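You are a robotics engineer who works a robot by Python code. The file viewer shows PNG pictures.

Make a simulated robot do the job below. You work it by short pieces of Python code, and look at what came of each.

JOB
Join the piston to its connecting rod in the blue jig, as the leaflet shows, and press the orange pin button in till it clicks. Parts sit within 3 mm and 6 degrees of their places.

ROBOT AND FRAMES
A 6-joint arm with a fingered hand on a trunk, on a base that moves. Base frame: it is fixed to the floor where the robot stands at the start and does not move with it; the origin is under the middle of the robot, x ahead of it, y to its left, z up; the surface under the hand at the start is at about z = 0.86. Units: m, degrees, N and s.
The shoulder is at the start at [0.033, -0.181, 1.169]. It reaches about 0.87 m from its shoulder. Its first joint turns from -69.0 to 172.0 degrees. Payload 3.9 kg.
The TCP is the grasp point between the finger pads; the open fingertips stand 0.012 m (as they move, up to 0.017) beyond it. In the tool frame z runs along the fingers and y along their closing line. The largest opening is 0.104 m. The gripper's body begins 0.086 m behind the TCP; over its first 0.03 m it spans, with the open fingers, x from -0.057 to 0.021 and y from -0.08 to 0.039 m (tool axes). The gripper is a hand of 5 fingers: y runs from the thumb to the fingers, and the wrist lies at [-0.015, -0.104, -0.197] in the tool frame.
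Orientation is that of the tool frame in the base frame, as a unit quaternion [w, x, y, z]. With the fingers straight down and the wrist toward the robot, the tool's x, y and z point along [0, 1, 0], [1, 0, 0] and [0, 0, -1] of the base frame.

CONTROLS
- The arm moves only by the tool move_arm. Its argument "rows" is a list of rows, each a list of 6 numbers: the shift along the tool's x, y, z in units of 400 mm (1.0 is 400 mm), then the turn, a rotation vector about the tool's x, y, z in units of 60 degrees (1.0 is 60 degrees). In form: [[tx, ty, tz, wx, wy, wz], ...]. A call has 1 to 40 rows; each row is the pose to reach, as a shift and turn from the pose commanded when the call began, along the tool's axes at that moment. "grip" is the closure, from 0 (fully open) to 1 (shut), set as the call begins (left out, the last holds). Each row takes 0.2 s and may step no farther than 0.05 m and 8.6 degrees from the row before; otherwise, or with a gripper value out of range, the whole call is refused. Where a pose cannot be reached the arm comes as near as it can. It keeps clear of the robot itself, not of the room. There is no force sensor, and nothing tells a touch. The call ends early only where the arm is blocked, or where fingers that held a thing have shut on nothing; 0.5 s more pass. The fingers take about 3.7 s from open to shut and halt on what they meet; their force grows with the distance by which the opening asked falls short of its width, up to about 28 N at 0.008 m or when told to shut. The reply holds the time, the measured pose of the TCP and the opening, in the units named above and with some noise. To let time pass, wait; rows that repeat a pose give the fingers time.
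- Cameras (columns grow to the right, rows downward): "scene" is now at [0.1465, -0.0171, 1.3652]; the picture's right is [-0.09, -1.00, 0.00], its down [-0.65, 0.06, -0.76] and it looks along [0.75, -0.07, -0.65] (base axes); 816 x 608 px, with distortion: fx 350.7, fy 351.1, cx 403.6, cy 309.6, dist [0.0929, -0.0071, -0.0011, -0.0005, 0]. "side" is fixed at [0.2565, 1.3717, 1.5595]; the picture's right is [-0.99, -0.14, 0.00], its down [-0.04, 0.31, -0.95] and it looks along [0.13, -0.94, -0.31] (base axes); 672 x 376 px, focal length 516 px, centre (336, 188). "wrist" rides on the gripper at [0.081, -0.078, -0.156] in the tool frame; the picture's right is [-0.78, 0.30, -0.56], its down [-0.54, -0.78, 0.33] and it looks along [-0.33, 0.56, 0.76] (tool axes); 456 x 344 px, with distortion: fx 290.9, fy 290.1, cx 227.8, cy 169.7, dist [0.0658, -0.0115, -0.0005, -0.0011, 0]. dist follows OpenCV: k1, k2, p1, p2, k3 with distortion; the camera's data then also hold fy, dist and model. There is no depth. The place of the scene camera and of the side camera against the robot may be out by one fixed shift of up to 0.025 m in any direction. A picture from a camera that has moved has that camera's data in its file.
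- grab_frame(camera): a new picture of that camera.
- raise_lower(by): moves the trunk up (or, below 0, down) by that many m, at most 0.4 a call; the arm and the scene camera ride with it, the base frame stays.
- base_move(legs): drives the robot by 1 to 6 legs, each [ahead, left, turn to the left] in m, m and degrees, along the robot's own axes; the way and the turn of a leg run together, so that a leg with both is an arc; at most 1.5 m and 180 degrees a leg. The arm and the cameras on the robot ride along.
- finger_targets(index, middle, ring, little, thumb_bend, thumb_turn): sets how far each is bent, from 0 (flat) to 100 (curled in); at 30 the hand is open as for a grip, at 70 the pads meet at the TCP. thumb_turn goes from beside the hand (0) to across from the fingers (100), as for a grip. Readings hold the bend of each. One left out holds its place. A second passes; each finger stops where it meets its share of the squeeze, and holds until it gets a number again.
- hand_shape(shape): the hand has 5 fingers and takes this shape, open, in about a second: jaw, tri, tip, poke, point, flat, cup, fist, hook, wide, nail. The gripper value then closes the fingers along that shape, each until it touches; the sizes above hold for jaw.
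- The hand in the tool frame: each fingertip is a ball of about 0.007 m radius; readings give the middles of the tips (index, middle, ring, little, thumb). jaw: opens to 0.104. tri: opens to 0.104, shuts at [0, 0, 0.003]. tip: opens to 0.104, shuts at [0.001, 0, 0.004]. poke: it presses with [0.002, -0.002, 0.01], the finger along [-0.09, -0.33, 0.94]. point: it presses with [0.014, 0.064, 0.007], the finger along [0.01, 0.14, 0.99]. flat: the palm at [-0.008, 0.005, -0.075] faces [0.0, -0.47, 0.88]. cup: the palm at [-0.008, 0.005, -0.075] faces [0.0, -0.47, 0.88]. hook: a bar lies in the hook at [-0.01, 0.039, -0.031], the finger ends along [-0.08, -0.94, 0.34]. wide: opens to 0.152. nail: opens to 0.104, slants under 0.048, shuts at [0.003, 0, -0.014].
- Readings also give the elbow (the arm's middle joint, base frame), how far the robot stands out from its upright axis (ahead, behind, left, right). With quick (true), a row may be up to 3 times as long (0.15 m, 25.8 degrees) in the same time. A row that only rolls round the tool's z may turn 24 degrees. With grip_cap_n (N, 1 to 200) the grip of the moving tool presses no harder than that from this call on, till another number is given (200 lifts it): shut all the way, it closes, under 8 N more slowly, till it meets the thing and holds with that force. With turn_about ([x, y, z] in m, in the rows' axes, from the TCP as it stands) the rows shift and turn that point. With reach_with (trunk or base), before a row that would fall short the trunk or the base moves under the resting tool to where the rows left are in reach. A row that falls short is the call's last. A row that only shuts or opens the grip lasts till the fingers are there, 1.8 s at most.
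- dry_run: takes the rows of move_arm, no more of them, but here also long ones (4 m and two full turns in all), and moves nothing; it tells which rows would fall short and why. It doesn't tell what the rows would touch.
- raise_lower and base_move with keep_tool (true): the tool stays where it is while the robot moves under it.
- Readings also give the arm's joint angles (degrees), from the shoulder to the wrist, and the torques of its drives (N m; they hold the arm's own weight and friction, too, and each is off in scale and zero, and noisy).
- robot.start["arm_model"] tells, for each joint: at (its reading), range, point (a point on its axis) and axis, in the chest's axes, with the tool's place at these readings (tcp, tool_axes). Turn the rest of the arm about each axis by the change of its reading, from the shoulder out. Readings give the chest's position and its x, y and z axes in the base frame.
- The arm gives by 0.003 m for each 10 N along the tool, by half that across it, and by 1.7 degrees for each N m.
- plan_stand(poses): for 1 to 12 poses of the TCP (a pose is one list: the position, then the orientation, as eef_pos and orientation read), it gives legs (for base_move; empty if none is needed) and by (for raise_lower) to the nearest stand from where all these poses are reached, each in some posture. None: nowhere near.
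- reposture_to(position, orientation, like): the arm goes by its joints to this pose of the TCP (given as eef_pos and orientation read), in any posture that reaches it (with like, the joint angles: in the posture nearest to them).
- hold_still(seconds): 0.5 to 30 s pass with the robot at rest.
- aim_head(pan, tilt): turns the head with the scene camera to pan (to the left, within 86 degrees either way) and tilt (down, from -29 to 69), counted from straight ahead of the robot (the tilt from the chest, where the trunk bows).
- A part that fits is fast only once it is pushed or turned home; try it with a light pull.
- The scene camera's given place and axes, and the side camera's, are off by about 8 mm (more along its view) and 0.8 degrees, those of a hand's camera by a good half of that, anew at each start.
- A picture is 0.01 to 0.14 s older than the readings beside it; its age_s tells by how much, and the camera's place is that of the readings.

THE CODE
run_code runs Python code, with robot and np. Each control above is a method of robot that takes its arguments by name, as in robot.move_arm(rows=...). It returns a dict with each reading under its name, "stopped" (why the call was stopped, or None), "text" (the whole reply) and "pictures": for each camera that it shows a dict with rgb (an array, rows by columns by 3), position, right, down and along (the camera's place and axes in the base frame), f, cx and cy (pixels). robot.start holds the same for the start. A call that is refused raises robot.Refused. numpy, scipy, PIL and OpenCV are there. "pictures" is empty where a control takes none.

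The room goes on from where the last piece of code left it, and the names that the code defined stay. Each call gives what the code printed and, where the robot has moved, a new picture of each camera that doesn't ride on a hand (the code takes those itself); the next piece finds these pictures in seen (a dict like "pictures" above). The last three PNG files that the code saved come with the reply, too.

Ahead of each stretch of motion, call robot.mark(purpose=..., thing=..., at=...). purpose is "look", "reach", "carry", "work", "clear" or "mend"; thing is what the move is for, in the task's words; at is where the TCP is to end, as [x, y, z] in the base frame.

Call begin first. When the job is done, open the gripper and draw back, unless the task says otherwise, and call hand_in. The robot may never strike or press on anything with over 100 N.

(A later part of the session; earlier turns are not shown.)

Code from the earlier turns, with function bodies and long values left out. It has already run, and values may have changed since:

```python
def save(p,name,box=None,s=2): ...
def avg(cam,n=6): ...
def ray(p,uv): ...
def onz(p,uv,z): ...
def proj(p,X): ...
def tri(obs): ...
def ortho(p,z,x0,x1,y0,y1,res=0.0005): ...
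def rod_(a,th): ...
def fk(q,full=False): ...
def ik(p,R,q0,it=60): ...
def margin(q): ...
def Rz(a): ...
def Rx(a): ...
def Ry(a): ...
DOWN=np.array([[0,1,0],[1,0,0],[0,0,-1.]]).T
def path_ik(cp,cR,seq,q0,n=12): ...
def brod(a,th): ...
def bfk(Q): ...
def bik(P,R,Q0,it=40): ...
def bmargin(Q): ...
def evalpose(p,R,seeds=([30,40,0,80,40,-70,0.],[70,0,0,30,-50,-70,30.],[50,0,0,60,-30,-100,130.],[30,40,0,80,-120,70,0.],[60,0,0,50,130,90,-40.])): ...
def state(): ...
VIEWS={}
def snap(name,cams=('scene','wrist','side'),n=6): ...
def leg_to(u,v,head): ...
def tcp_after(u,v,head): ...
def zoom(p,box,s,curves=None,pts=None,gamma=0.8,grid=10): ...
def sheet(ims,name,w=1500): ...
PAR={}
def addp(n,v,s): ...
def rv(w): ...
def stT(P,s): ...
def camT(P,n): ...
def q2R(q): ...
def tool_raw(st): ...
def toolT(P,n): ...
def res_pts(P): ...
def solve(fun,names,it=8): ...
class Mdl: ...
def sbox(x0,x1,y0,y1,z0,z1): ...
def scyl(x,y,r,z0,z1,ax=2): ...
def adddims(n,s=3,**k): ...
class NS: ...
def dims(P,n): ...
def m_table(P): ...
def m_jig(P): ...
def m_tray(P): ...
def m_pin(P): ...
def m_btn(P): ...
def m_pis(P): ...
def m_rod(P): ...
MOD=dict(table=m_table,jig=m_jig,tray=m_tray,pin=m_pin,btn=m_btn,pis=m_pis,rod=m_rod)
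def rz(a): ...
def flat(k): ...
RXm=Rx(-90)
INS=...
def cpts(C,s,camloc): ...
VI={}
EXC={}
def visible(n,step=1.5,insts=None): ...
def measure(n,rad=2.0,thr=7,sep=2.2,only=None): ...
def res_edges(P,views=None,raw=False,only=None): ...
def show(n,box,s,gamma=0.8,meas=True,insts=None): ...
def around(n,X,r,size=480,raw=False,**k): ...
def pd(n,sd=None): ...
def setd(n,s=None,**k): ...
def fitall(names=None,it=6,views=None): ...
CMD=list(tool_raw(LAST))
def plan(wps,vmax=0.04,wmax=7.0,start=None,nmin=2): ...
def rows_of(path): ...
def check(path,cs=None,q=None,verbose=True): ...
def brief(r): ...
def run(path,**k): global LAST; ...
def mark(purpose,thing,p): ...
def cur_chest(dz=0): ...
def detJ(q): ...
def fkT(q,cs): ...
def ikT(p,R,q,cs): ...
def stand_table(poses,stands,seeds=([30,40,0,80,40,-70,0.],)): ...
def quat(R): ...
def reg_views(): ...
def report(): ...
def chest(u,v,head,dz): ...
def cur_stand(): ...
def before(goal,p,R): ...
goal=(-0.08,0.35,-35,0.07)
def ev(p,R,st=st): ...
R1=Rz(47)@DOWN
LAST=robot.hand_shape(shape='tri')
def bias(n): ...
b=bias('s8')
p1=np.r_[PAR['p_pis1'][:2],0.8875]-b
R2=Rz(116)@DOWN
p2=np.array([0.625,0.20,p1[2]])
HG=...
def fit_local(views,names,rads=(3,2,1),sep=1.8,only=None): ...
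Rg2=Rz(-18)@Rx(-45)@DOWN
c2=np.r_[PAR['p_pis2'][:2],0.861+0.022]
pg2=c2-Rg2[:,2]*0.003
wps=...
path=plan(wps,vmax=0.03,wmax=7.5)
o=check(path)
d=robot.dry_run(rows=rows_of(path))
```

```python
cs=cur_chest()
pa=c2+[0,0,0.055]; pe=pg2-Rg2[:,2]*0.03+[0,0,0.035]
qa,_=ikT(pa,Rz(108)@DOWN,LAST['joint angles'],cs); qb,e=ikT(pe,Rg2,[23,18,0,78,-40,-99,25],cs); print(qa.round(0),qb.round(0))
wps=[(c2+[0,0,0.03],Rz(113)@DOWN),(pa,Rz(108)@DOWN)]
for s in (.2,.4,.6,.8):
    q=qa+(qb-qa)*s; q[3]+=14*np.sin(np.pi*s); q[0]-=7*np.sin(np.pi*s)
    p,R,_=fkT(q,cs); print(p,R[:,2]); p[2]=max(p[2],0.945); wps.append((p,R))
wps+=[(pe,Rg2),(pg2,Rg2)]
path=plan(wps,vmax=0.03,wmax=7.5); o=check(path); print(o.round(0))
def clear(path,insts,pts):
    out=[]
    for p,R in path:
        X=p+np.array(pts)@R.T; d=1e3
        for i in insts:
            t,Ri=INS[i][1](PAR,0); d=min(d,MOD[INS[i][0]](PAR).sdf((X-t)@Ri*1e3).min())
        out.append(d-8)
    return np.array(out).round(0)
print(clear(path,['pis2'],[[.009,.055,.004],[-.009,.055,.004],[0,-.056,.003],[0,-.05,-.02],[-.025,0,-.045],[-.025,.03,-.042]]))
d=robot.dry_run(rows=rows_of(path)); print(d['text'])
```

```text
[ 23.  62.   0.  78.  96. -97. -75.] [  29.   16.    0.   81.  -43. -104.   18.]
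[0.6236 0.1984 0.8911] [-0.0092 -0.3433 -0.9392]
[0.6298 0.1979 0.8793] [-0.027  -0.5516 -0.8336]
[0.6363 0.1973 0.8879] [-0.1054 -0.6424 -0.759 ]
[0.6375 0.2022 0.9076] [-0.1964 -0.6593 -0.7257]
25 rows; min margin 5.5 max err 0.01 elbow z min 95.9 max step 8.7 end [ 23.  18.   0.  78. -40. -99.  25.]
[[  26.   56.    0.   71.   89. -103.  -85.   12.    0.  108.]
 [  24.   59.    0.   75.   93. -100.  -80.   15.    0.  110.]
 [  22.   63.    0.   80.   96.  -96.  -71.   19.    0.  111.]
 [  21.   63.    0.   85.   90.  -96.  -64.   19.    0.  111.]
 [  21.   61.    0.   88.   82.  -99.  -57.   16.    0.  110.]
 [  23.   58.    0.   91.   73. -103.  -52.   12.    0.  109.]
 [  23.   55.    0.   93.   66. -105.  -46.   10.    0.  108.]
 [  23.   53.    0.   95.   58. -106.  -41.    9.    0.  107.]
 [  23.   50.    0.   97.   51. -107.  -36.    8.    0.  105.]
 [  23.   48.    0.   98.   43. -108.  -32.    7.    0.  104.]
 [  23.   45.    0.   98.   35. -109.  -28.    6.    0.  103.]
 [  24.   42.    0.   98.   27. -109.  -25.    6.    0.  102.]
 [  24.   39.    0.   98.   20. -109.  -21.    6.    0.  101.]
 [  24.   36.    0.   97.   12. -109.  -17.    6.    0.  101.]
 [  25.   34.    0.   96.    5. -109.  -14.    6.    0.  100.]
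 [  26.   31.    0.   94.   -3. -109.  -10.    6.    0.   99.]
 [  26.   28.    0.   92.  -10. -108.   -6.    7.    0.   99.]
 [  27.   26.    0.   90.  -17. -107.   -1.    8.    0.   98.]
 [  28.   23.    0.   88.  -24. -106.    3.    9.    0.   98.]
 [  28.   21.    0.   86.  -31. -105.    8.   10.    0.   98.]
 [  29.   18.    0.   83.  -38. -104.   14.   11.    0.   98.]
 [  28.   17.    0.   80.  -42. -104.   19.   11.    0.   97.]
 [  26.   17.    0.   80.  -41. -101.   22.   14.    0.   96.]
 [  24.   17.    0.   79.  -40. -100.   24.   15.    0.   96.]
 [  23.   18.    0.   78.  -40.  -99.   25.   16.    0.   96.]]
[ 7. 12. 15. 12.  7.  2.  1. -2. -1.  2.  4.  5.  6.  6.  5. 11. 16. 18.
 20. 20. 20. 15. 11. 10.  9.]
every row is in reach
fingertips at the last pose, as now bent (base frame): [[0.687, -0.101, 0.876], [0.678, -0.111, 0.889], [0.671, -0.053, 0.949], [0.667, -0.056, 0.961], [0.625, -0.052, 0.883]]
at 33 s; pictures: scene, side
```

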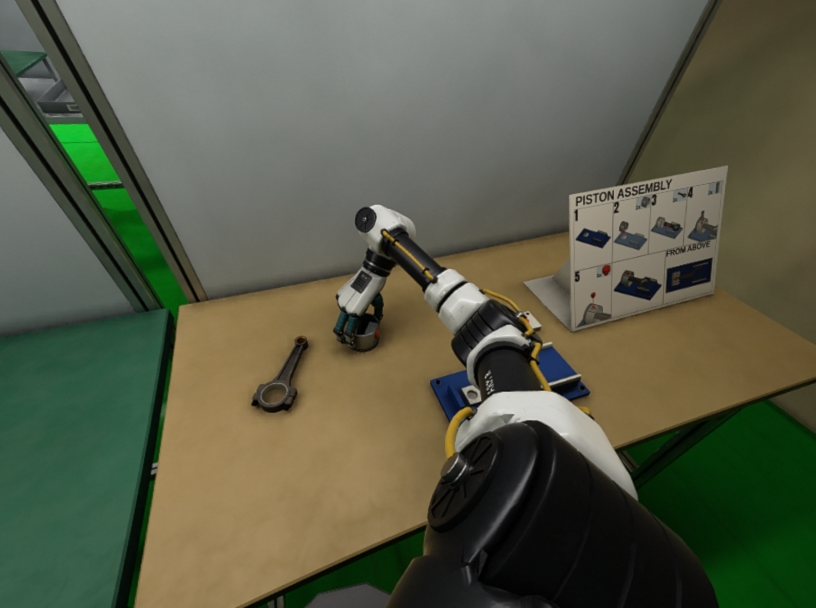

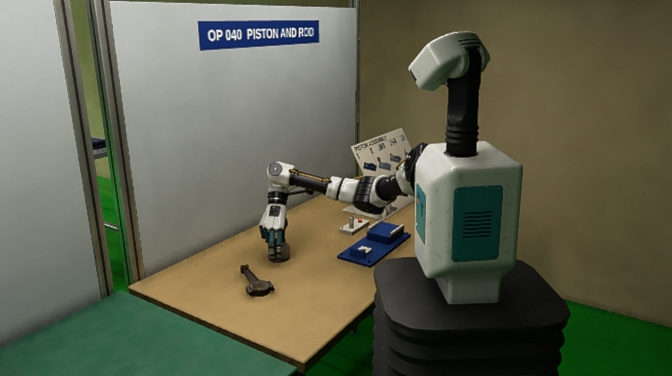

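```python
wps=[(c2+[0,0,0.03],Rz(113)@DOWN),(pa+[0,0.003,0],Rz(108)@DOWN)]
for s in (.2,.4,.6,.8):
    q=qa+(qb-qa)*s; q[3]+=14*np.sin(np.pi*s); q[0]-=7*np.sin(np.pi*s)
    p,R,_=fkT(q,cs); p[2]=max(p[2],0.942); p[:2]+=np.array([0.018,0.02])*np.sin(np.pi*s)**.5; wps.append((p,R))
wps+=[(pe,Rg2),(pg2,Rg2)]
path=plan(wps,vmax=0.025,wmax=7.5); o=check(path)
cl=clear(path,['pis2'],[[.009,.055,.004],[-.009,.055,.004],[0,-.056,.003],[0,-.05,-.02],[-.025,0,-.045],[-.025,.03,-.042]]); print(cl)
d=robot.dry_run(rows=rows_of(path)); print(d['text'])
if o[:,7].min()>4 and o[:,8].max()<1 and d['text'].startswith('every') and cl.min()>5:
    mark('mend','piston',pg2)
    run([tuple(CMD)],grip=0.05)
    run(path); print(LAST['fingertips'],LAST['elbow'])
    V=snap('s13',n=4); reg_views(); VI['s13_wrist']=['pis2']; EXC['s13_wrist']=EXC['s5_wrist']
    Xp2=INS['pis2'][1](PAR,0)[0]; sheet([around('s13_wrist',Xp2,.06,size=740,gamma=.6),around('s13_side',Xp2,.12,size=740,raw=True)],'a.png')
else: print(o.round(0))
```

```text
26 rows; min margin 5.2 max err 0.01 elbow z min 95.9 max step 10.3 end [ 23.  18.   0.  78. -40. -99.  25.]
[ 8. 12. 15. 16. 16. 11. 14. 19. 24. 26. 25. 26. 29. 30. 28. 26. 27. 23.
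 24. 25. 24. 20. 10. 10. 10.  9.]
every row is in reach
fingertips at the last pose, as now bent (base frame): [[0.687, -0.101, 0.876], [0.678, -0.111, 0.889], [0.671, -0.053, 0.949], [0.667, -0.056, 0.961], [0.625, -0.052, 0.883]]
t 34.6 stopped None tcp [0.6231 0.2008 0.8888] err mm [-1.9  0.8  0.8] deg [0.   0.   0.06] gap 0.0967 bend [32.0, 32.0, 95.0, 96.0, 33.0, 98.0] 
 q [25.2, 55.5, 0.0, 71.7, 88.4, -102.6, -86.5] tq [10.22, 14.54, 0.69, 5.25, 0.09, -0.04, 0.1]
t 40.3 stopped None tcp [0.6253 0.2056 0.8847] err mm [-0.6  0.5 -0.4] deg [-0.09 -0.08 -0.08] gap 0.0966 bend [32.0, 32.0, 95.0, 96.0, 33.0, 97.0] 
 q [23.1, 17.1, 0.0, 79.2, -40.6, -99.8, 24.7] tq [12.22, 5.78, 0.45, 7.31, -1.29, 0.11, 0.26]
[[0.008, 0.0557, 0.0038], [-0.0084, 0.0557, 0.004], [-0.0253, -0.0074, -0.0551], [-0.0366, -0.008, -0.0622], [-0.0002, -0.0575, 0.0015]] [0.3686, 0.0926, 0.9588]
at 40 s; pictures: scene, side, a.png
```

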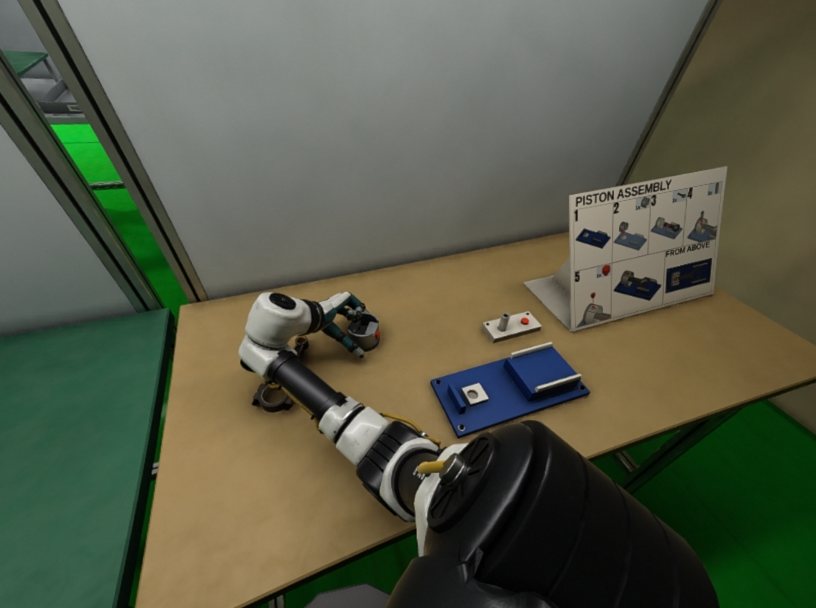

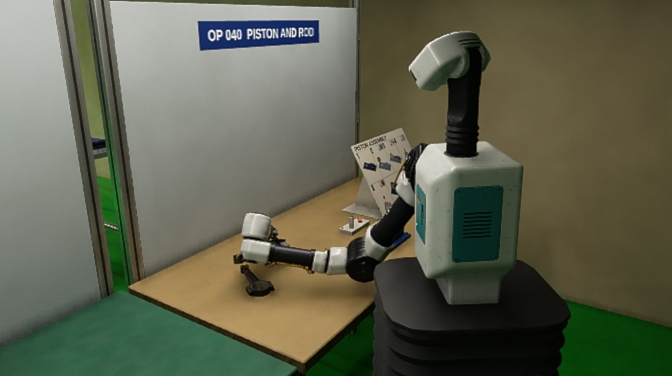

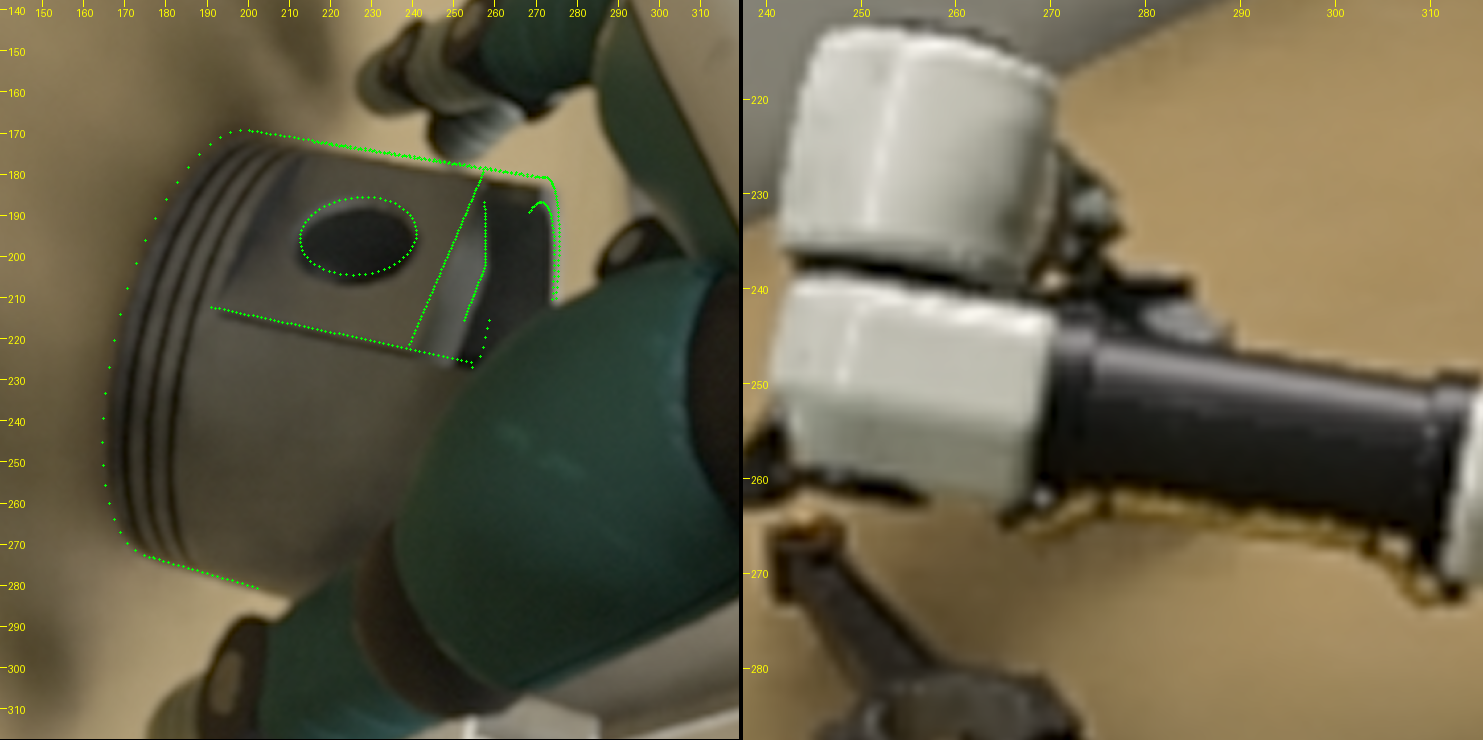

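```python
VI['s13_scene']=['table','jig','tray','pin0','btn0','pis2']; EXC['s13_scene']=[[(235,285),(360,285),(368,310),(350,318),(348,335),(368,352),(360,364),(345,390),(440,440),(520,418),(816,608),(380,608),(235,400)],[(520,280),(568,190),(735,160),(722,300),(570,336)]]
EXC['s13_wrist']=[[(222,150),(300,112),(340,112),(456,190),(456,344),(172,344),(174,298),(198,285),(222,274),(236,254),(258,222),(280,207),(282,178),(226,171)]]
fit_local(['s13_wrist','s12_wrist','s13_scene'],['p_pis2','v_s13_wrist','v_s12_wrist','v_s13_scene'])
def intool(n,X): t,R=toolT(PAR,n+'_w'); return R.T@(np.array(X)-t)
c2=np.r_[PAR['p_pis2'][:2],0.861+0.022]; ct=intool('s13',c2); print('axis point in tool',ct*1e3)
dp=Rg2@(ct-[0,0.0,0.003]); dp[2]=0; print(dp*1e3)
pg2=CMD[0]+dp
mark('mend','piston',pg2)
run([(pg2,Rg2)]*4,grip=1.0); print(LAST['fingertips'])
if LAST['bend'][0]<42: run([(pg2,Rg2)],grip=1.0); print(LAST['fingertips'])
V=snap('s14',cams=('wrist',),n=4); reg_views()
sheet([zoom(VIEWS[n+'_wrist'],(140,140,320,320),4,gamma=.6) for n in ('s13','s14')],'a.png')
```

```text
n 1415 med 0.13
p_pis2 [  0.6253   0.2022 -34.6714] [0.0004 0.0003 0.1897]
v_s13_wrist [-0.0001 -0.0006 -0.0007  0.0864 -0.0088 -0.069 ] [0.0004 0.0004 0.0004 0.1019 0.1029 0.1061]
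v_s12_wrist [-0.0004  0.0003 -0.0008 -0.0402 -0.0102  0.0677] [0.0004 0.0004 0.0004 0.1032 0.0967 0.1064]
v_s13_scene [-0.0003 -0.0002 -0.0001 -0.0142  0.0228 -0.0188] [0.0004 0.0004 0.0002 0.0298 0.0299 0.0271]
axis point in tool [-2.0519  0.9506  4.5584]
[ 0.1152 -2.7217  0.    ]
t 41.6 stopped None tcp [0.6256 0.2025 0.8858] err mm [-0.5  0.1  0.7] deg [-0.09 -0.08 -0.08] gap 0.0705 bend [45.0, 45.0, 95.0, 96.0, 41.0, 99.0] 
 q [23.0, 17.6, 0.0, 79.3, -40.1, -99.7, 24.6] tq [12.48, 6.35, 0.17, 6.91, -1.3, -0.01, 0.14]
[[0.0083, 0.0393, 0.0034], [-0.0086, 0.04, 0.0047], [-0.0253, -0.0074, -0.0551], [-0.0366, -0.008, -0.0622], [0.0, -0.0451, 0.003]]
at 42 s; pictures: scene, side, a.png
```

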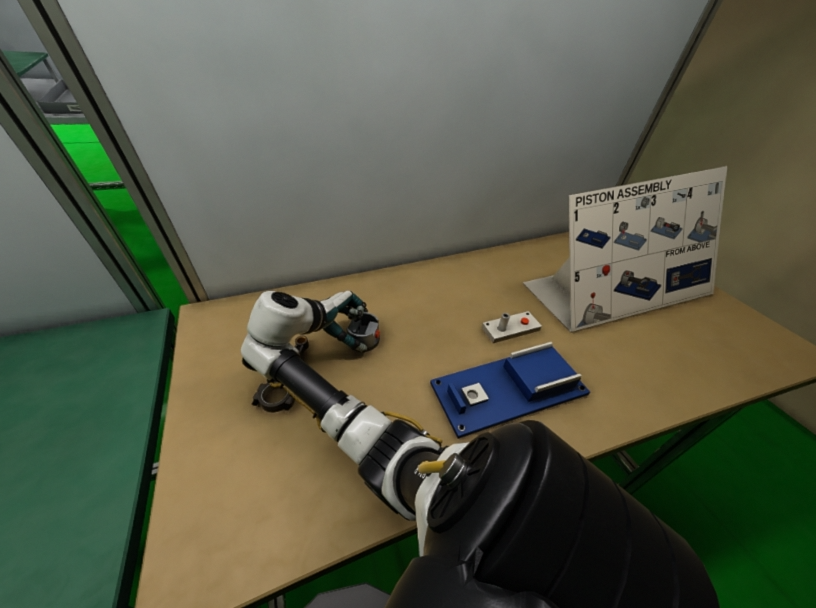

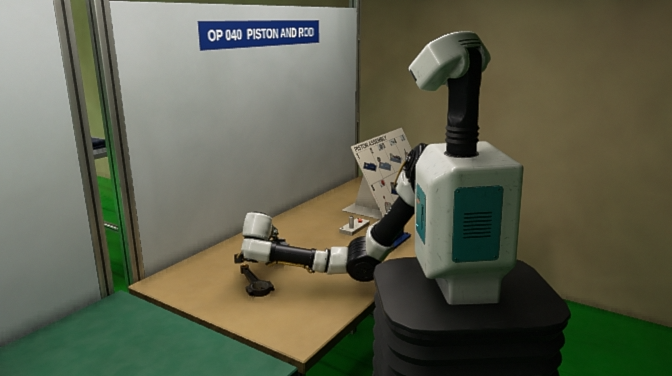

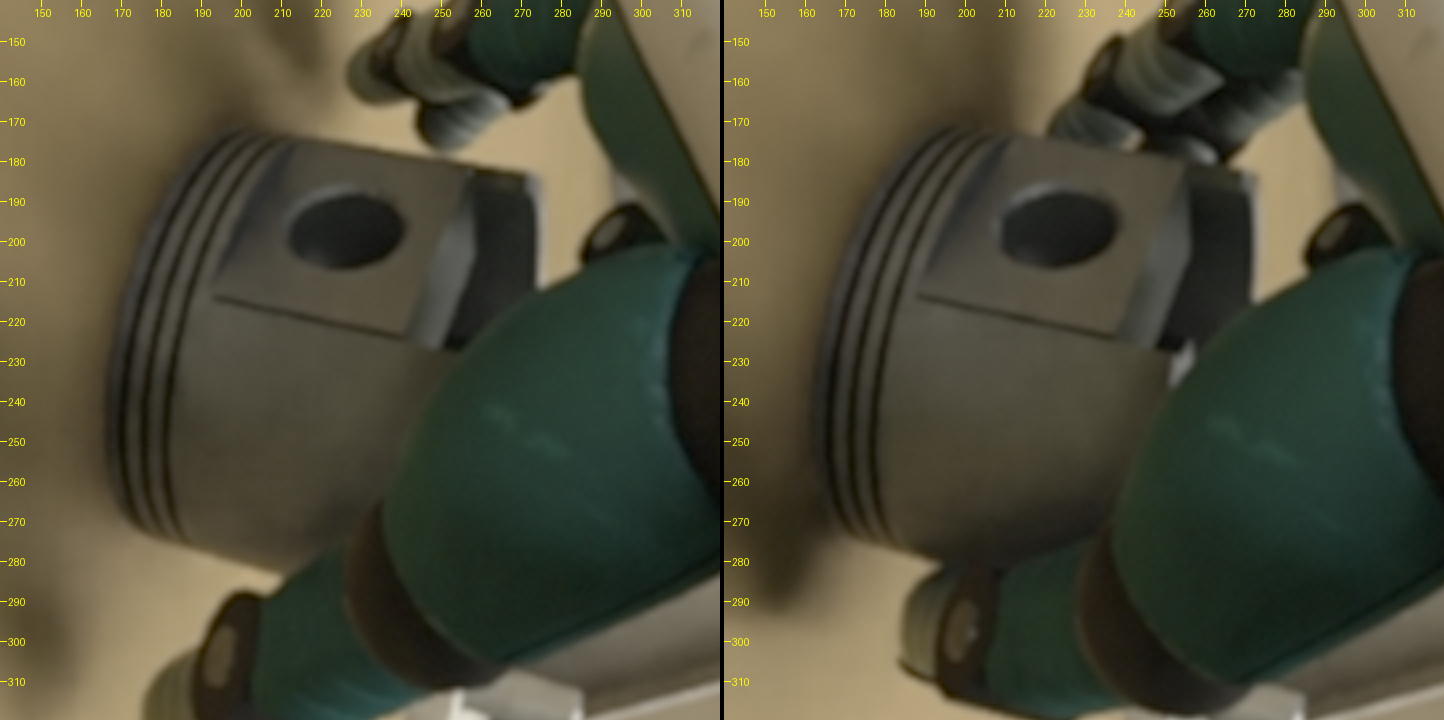

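```python
run([(pg2,Rg2)]*4,grip=1.0); print(LAST['fingertips'])
V=snap('s15',cams=('wrist',),n=4)
mark('carry','piston',[0.41,0.045,0.915])
run(plan([(pg2+[0,0,0.015],Rg2)],vmax=0.008)); print(LAST['fingertips'])
V=snap('s16',n=4); reg_views()
sheet([zoom(VIEWS[n+'_wrist'],(140,140,320,320),4,gamma=.6) for n in ('s15','s16')],'a.png')
```

```text
t 42.7 stopped None tcp [0.6255 0.2026 0.8856] err mm [-0.5  0.2  0.5] deg [0.   0.09 0.12] gap 0.0602 bend [46.0, 46.0, 100.0, 100.0, 48.0, 99.0] 
 q [23.0, 17.7, 0.0, 79.4, -40.0, -99.8, 24.5] tq [12.53, 7.2, 0.65, 7.52, -1.44, 0.03, 0.2]
[[0.0082, 0.0382, 0.0043], [-0.0104, 0.0381, 0.0038], [-0.0251, -0.0061, -0.0624], [-0.0365, -0.0066, -0.0684], [0.0002, -0.0415, 0.0035]]
t 43.8 stopped None tcp [0.6261 0.2029 0.8995] err mm [ 0.1  0.6 -0.6] deg [-0.19 -0.19 -0.13] gap 0.0603 bend [46.0, 46.0, 100.0, 100.0, 48.0, 99.0] 
 q [23.7, 18.0, 0.0, 81.0, -40.1, -101.4, 22.8] tq [13.18, 7.59, 0.35, 7.73, -1.72, -0.02, 0.11]
[[0.0082, 0.0382, 0.0043], [-0.0104, 0.0381, 0.0038], [-0.0248, -0.004, -0.0663], [-0.0376, -0.0063, -0.0702], [0.0002, -0.0415, 0.0035]]
at 44 s; pictures: scene, side, a.png
```

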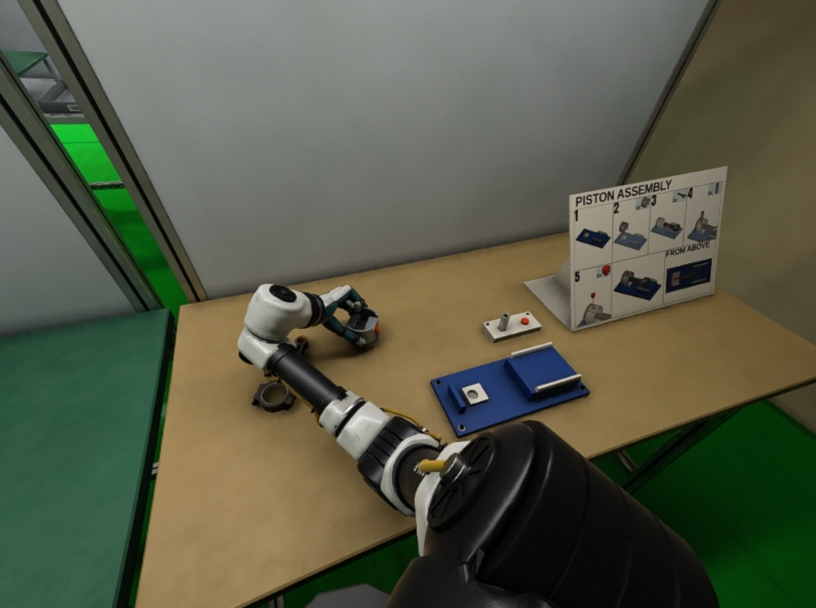

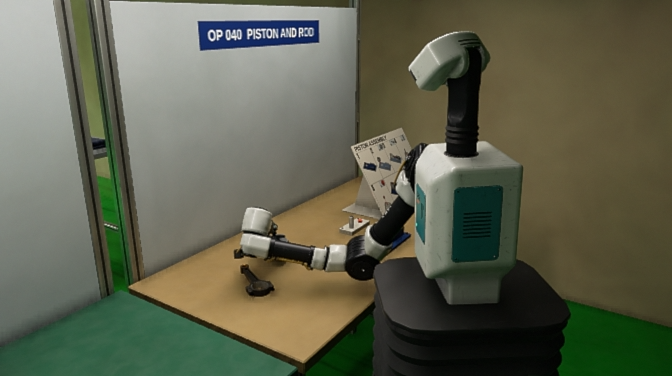

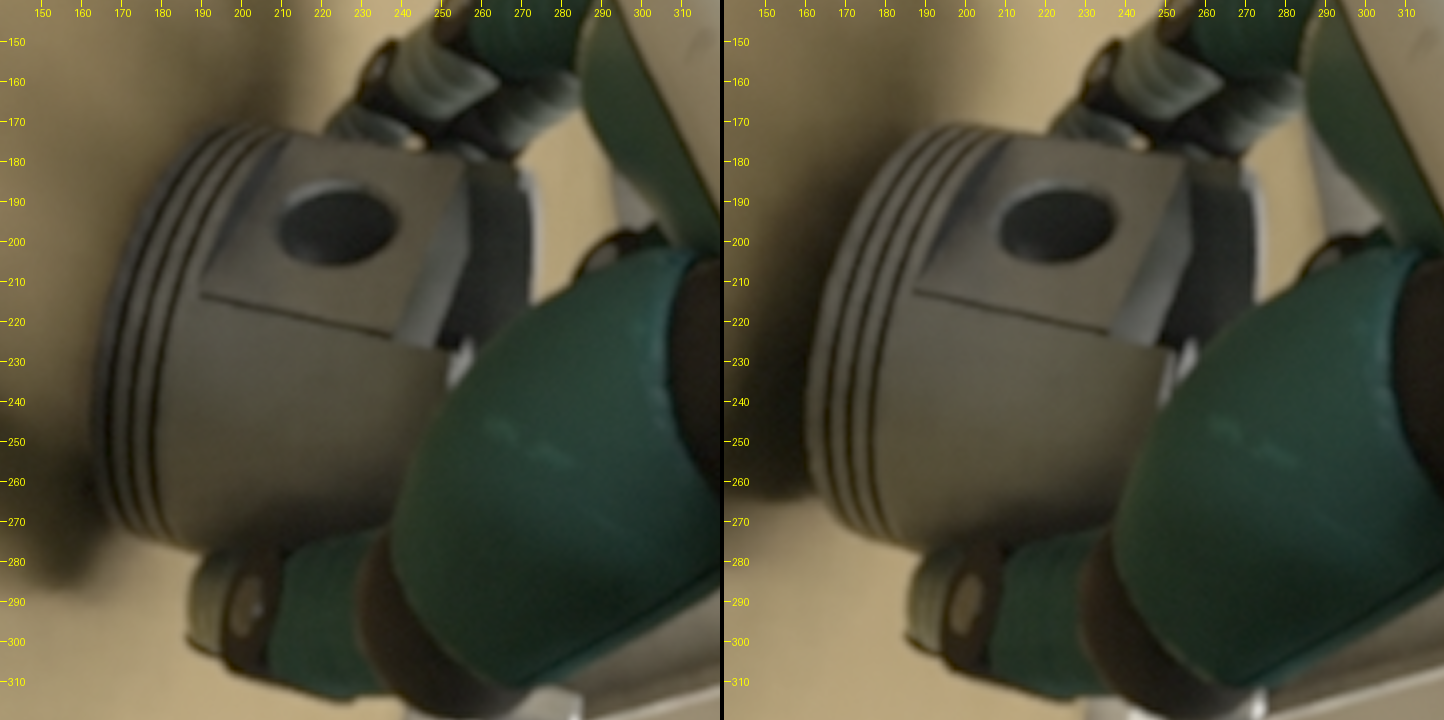

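```python
def add_inhand(name,model,n,t_obj,R_obj):
    t,R=toolT(PAR,n+'_w'); R0=R.T@R_obj; addp('h_'+name,np.r_[R.T@(t_obj-t),0,0,0],[.004]*3+[4]*3)
    def f(P,v,R0=R0,key='h_'+name):
        t,R=toolT(P,v); h=P[key]; return t+R@h[:3],R@rv(h[3:])@R0
    INS[name]=(model,f); HR[name]=R0
def inhand(name): h=PAR['h_'+name]; return h[:3].copy(),rv(h[3:])@HR[name]
HR={}
add_inhand('pisA','pis','s15',*INS['pis2'][1](PAR,0))
HP=[(228,150),(300,112),(340,112),(456,190),(456,344),(184,344),(184,279),(196,272),(232,268),(240,243),(258,222),(278,208),(280,178),(220,172)]
VI['s16_wrist']=['pisA']; EXC['s16_wrist']=[HP]
fit_local(['s16_wrist'],['h_pisA'])
hp,hR=inhand('pisA'); Rpl=rz(PAR['p_jig'][2])@hR.T
pb,Rb=before(goal,[0.415,0.04,0.975],Rpl)
cs=cur_chest(); lift=CMD[0]+[0.005,0.02,0.03]; Rl=Rz(3)@Rx(4)@Rg2
qa,_=ikT(lift,Rl,LAST['joint angles'],cs); qb,e=ikT(pb,Rb,[15,31,0,98,80,-59,-2],cs); print(qa.round(0),qb.round(0),e)
def mid(s):
    p,R,_=fkT(qa+(qb-qa)*s,cs); p[2]=0.94+0.035*s*s; return p,R
print([mid(s)[0] for s in (.25,.5,.75)])
path=plan([(lift,Rl),mid(.25),mid(.5)],vmax=0.025,wmax=6); o=check(path)
d=robot.dry_run(rows=rows_of(path)); print(d['text'])
if o[:,7].min()>4 and o[:,8].max()<1 and d['text'].startswith('every') and o[:,9].min()>93.5:
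    run(path); print(LAST['fingertips'],LAST['elbow'])
    V=snap('s17',n=4); reg_views()
    sheet([zoom(VIEWS[n+'_wrist'],(140,140,320,320),4,gamma=.6) for n in ('s16','s17')],'a.png')
```

```text
n 176 med 0.22
h_pisA [-0.0035 -0.0006 -0.0011 -1.8126 -1.4755  0.2948] [0.0002 0.0002 0.0003 0.2145 0.427  0.3769]
[  26.   19.    0.   85.  -36. -103.   19.] [ 20.  34.   0. 101.  81. -64.   6.] 3.406645934230689e-07
[array([0.6582, 0.2831, 0.9422]), array([0.6527, 0.369 , 0.9487]), array([0.6162, 0.4543, 0.9597])]
14 rows; min margin 11.7 max err 0.0 elbow z min 96.2 max step 6.5 end [ 29.  29.   0.  99.  26. -95.  15.]
every row is in reach
fingertips at the last pose, as now bent (base frame): [[0.786, 0.071, 0.941], [0.785, 0.053, 0.94], [0.751, 0.034, 1.014], [0.75, 0.022, 1.018], [0.706, 0.061, 0.95]]
t 46.9 stopped None tcp [0.6531 0.3703 0.9483] err mm [ 0.4  1.3 -0.4] deg [-0.17  0.07  0.01] gap 0.0603 bend [46.0, 46.0, 100.0, 100.0, 48.0, 100.0] 
 q [29.4, 28.2, 0.0, 99.7, 24.6, -96.0, 14.5] tq [14.15, 8.22, 0.39, 7.7, -0.8, 0.68, 0.2]
[[0.0086, 0.0392, 0.0043], [-0.0091, 0.0377, 0.0033], [-0.0248, -0.004, -0.0663], [-0.0376, -0.0063, -0.0702], [-0.0013, -0.0404, 0.0025]] [0.3994, 0.0356, 0.9952]
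at 47 s; pictures: scene, side, a.png
```

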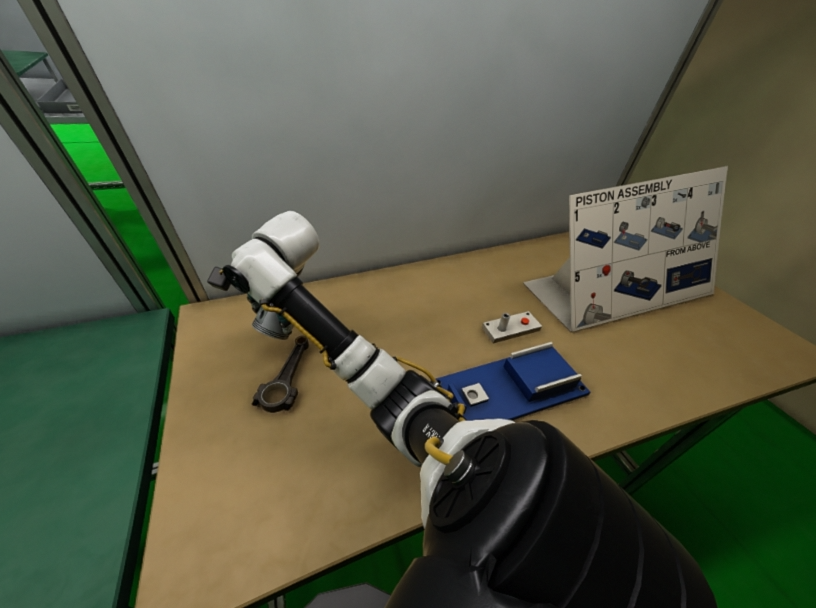

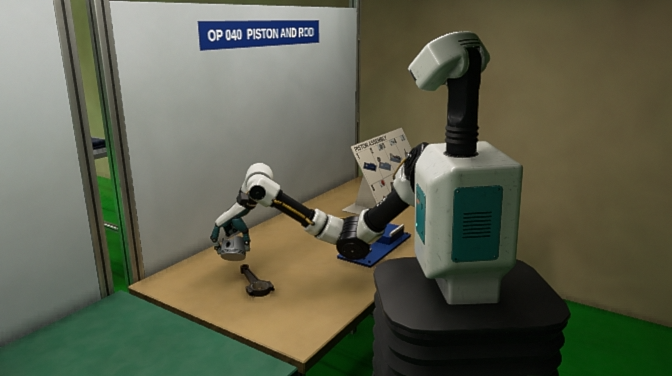

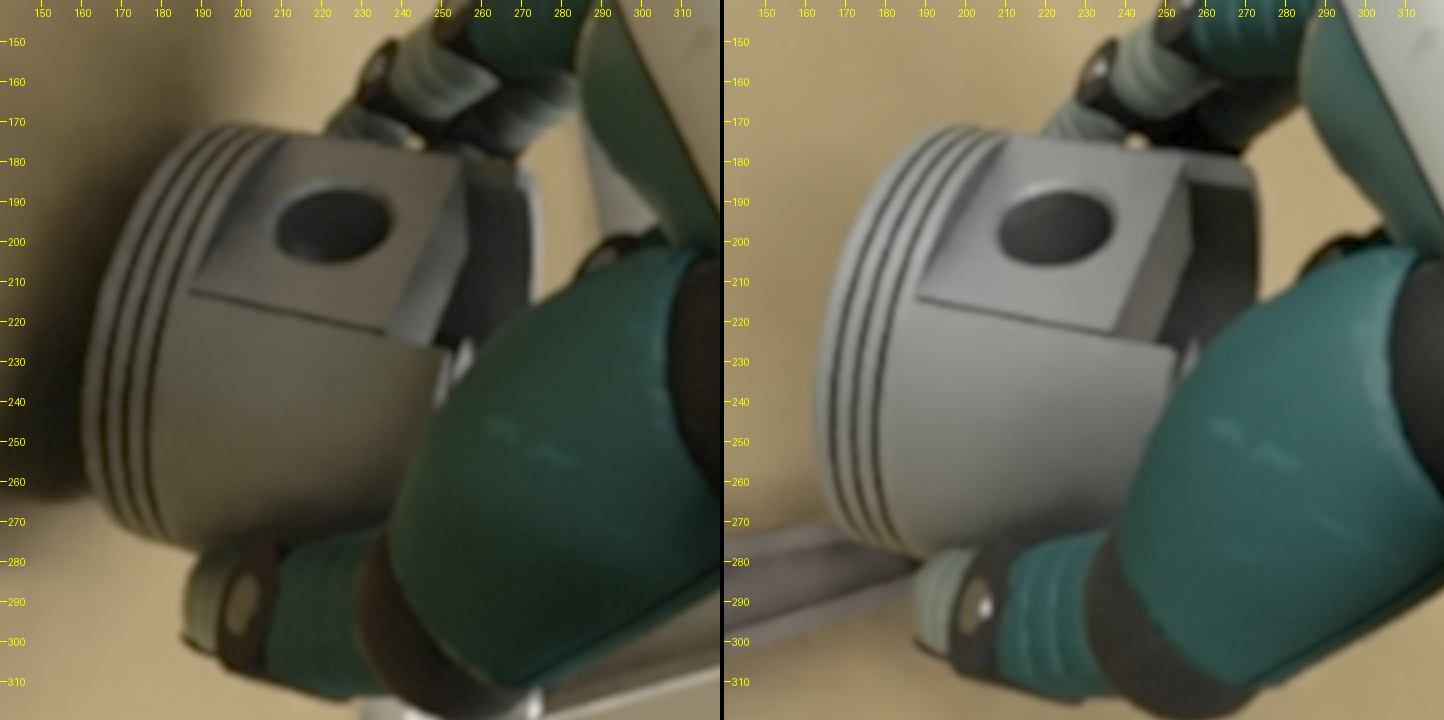

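```python
p75,R75=mid(.8); p75[2]=0.978
path=plan([(p75,R75)],vmax=0.025,wmax=6); o=check(path); run(path); print(LAST['fingertips'])
V=snap('s18',n=4); reg_views()
sheet([zoom(VIEWS[n+'_wrist'],(140,140,320,320),4,gamma=.6) for n in ('s17','s18')],'a.png')
u,v,h=cur_stand(); cs=cur_chest(); _,_,pts=fkT(np.array(LAST['joint angles']),cs)
for s in np.linspace(0,1,6):
    Rr=Rz((goal[2]-h)*s); o0=np.array([u,v,0]); o1=o0+(np.array([goal[0],goal[1],0])-o0)*s
    print('tcp',o1+Rr@(CMD[0]-o0),'elbow',o1+Rr@(pts[2]-o0),'wrist',o1+Rr@(pts[4]-o0))
```

```text
8 rows; min margin 20.9 max err 0.01 elbow z min 99.8 max step 6.0 end [ 25.  34.   0. 103.  59. -78.  15.]
t 49.0 stopped None tcp [0.6038 0.4687 0.9788] err mm [-2.3 -0.4  0.8] deg [-0.04 -0.17 -0.03] gap 0.0581 bend [46.0, 46.0, 100.0, 100.0, 51.0, 99.0] 
 q [25.3, 33.3, 0.0, 104.3, 58.3, -78.5, 15.9] tq [13.04, 8.12, 0.35, 7.52, -0.23, 1.09, 0.21]
[[0.0086, 0.0392, 0.0043], [-0.0075, 0.0383, 0.0041], [-0.0248, -0.004, -0.0663], [-0.0376, -0.0063, -0.0702], [0.0001, -0.0422, 0.0029]]
tcp [0.6061 0.4691 0.978 ] elbow [0.3424 0.1669 1.0002] wrist [0.5874 0.3117 1.1368]
tcp [0.5995 0.3651 0.978 ] elbow [0.2901 0.1098 1.0002] wrist [0.5555 0.2128 1.1368]
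tcp [0.5764 0.261  0.978 ] elbow [0.2296 0.0594 1.0002] wrist [0.5082 0.1179 1.1368]
tcp [0.537  0.1595 0.978 ] elbow [0.1621 0.017  1.0002] wrist [0.4465 0.0295 1.1368]
tcp [0.4821 0.0633 0.978 ] elbow [ 0.089  -0.0163  1.0002] wrist [ 0.3716 -0.0503  1.1368]
tcp [ 0.4126 -0.0251  0.978 ] elbow [ 0.0117 -0.0399  1.0002] wrist [ 0.2851 -0.1193  1.1368]
at 49 s; pictures: scene, side, a.png
```

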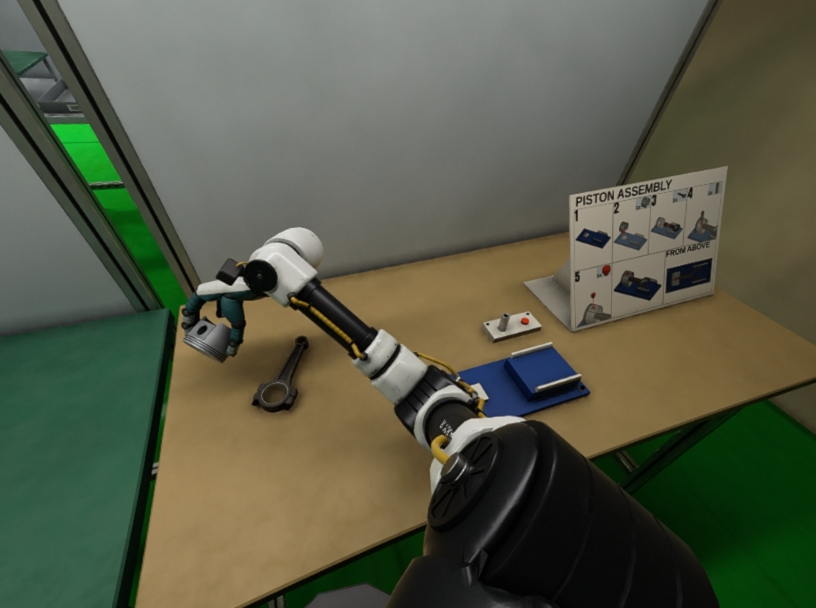

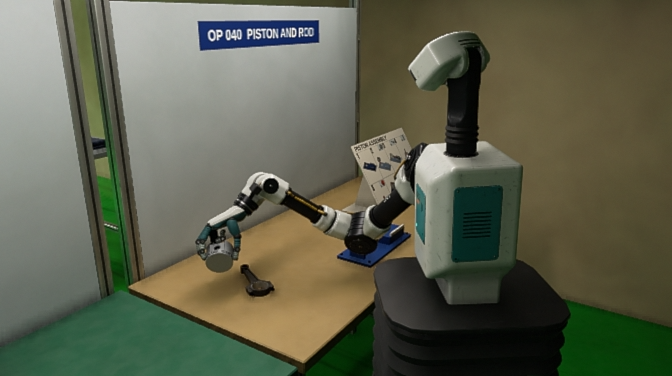

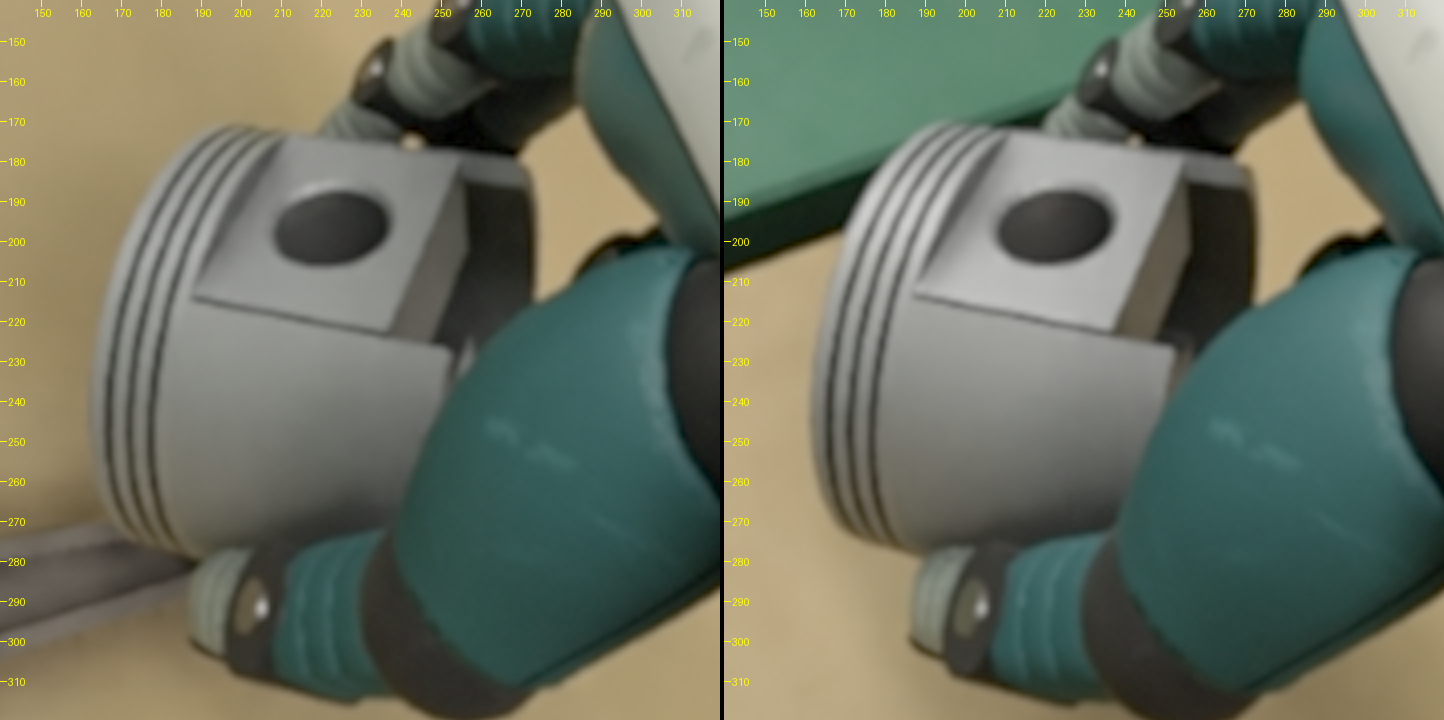

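```python
lg=leg_to(*goal[:3]); print(lg)
robot.mark(purpose='carry',thing='piston',at=tcp_after(*goal[:3]))
LAST=robot.base_move(legs=[lg]); STAND=2; CMD[:]=tool_raw(LAST); brief(LAST); print(LAST['robot x, y, heading'],cur_stand())
V=snap('s19',n=4); reg_views(); print(toolT(PAR,'s19_w')[0])
VI['s19_wrist']=['jig','pisA','table']; EXC['s19_wrist']=[HP]
show('s19_wrist',(0,0,456,344),3).save('a.png')
```

```text
[-0.07951476862764992, 0.000661791459121807, -46.8]
t 51.4 stopped None tcp [ 0.4098 -0.0279  0.98  ] err mm [0. 0. 0.] deg [0. 0. 0.] gap 0.0581 bend [46.0, 46.0, 100.0, 100.0, 51.0, 99.0] 
 q [25.4, 33.2, 0.0, 104.1, 58.2, -78.5, 15.8] tq [13.86, 6.81, 0.47, 7.56, -0.13, 1.05, 0.21]
[0.0736, 0.3476, -35.5] (np.float64(-0.07898912143826908), np.float64(0.3464151248060777), np.float64(-35.62759681039992))
[ 0.4107 -0.0266  0.9797]
at 51 s; pictures: scene, side, a.png
```

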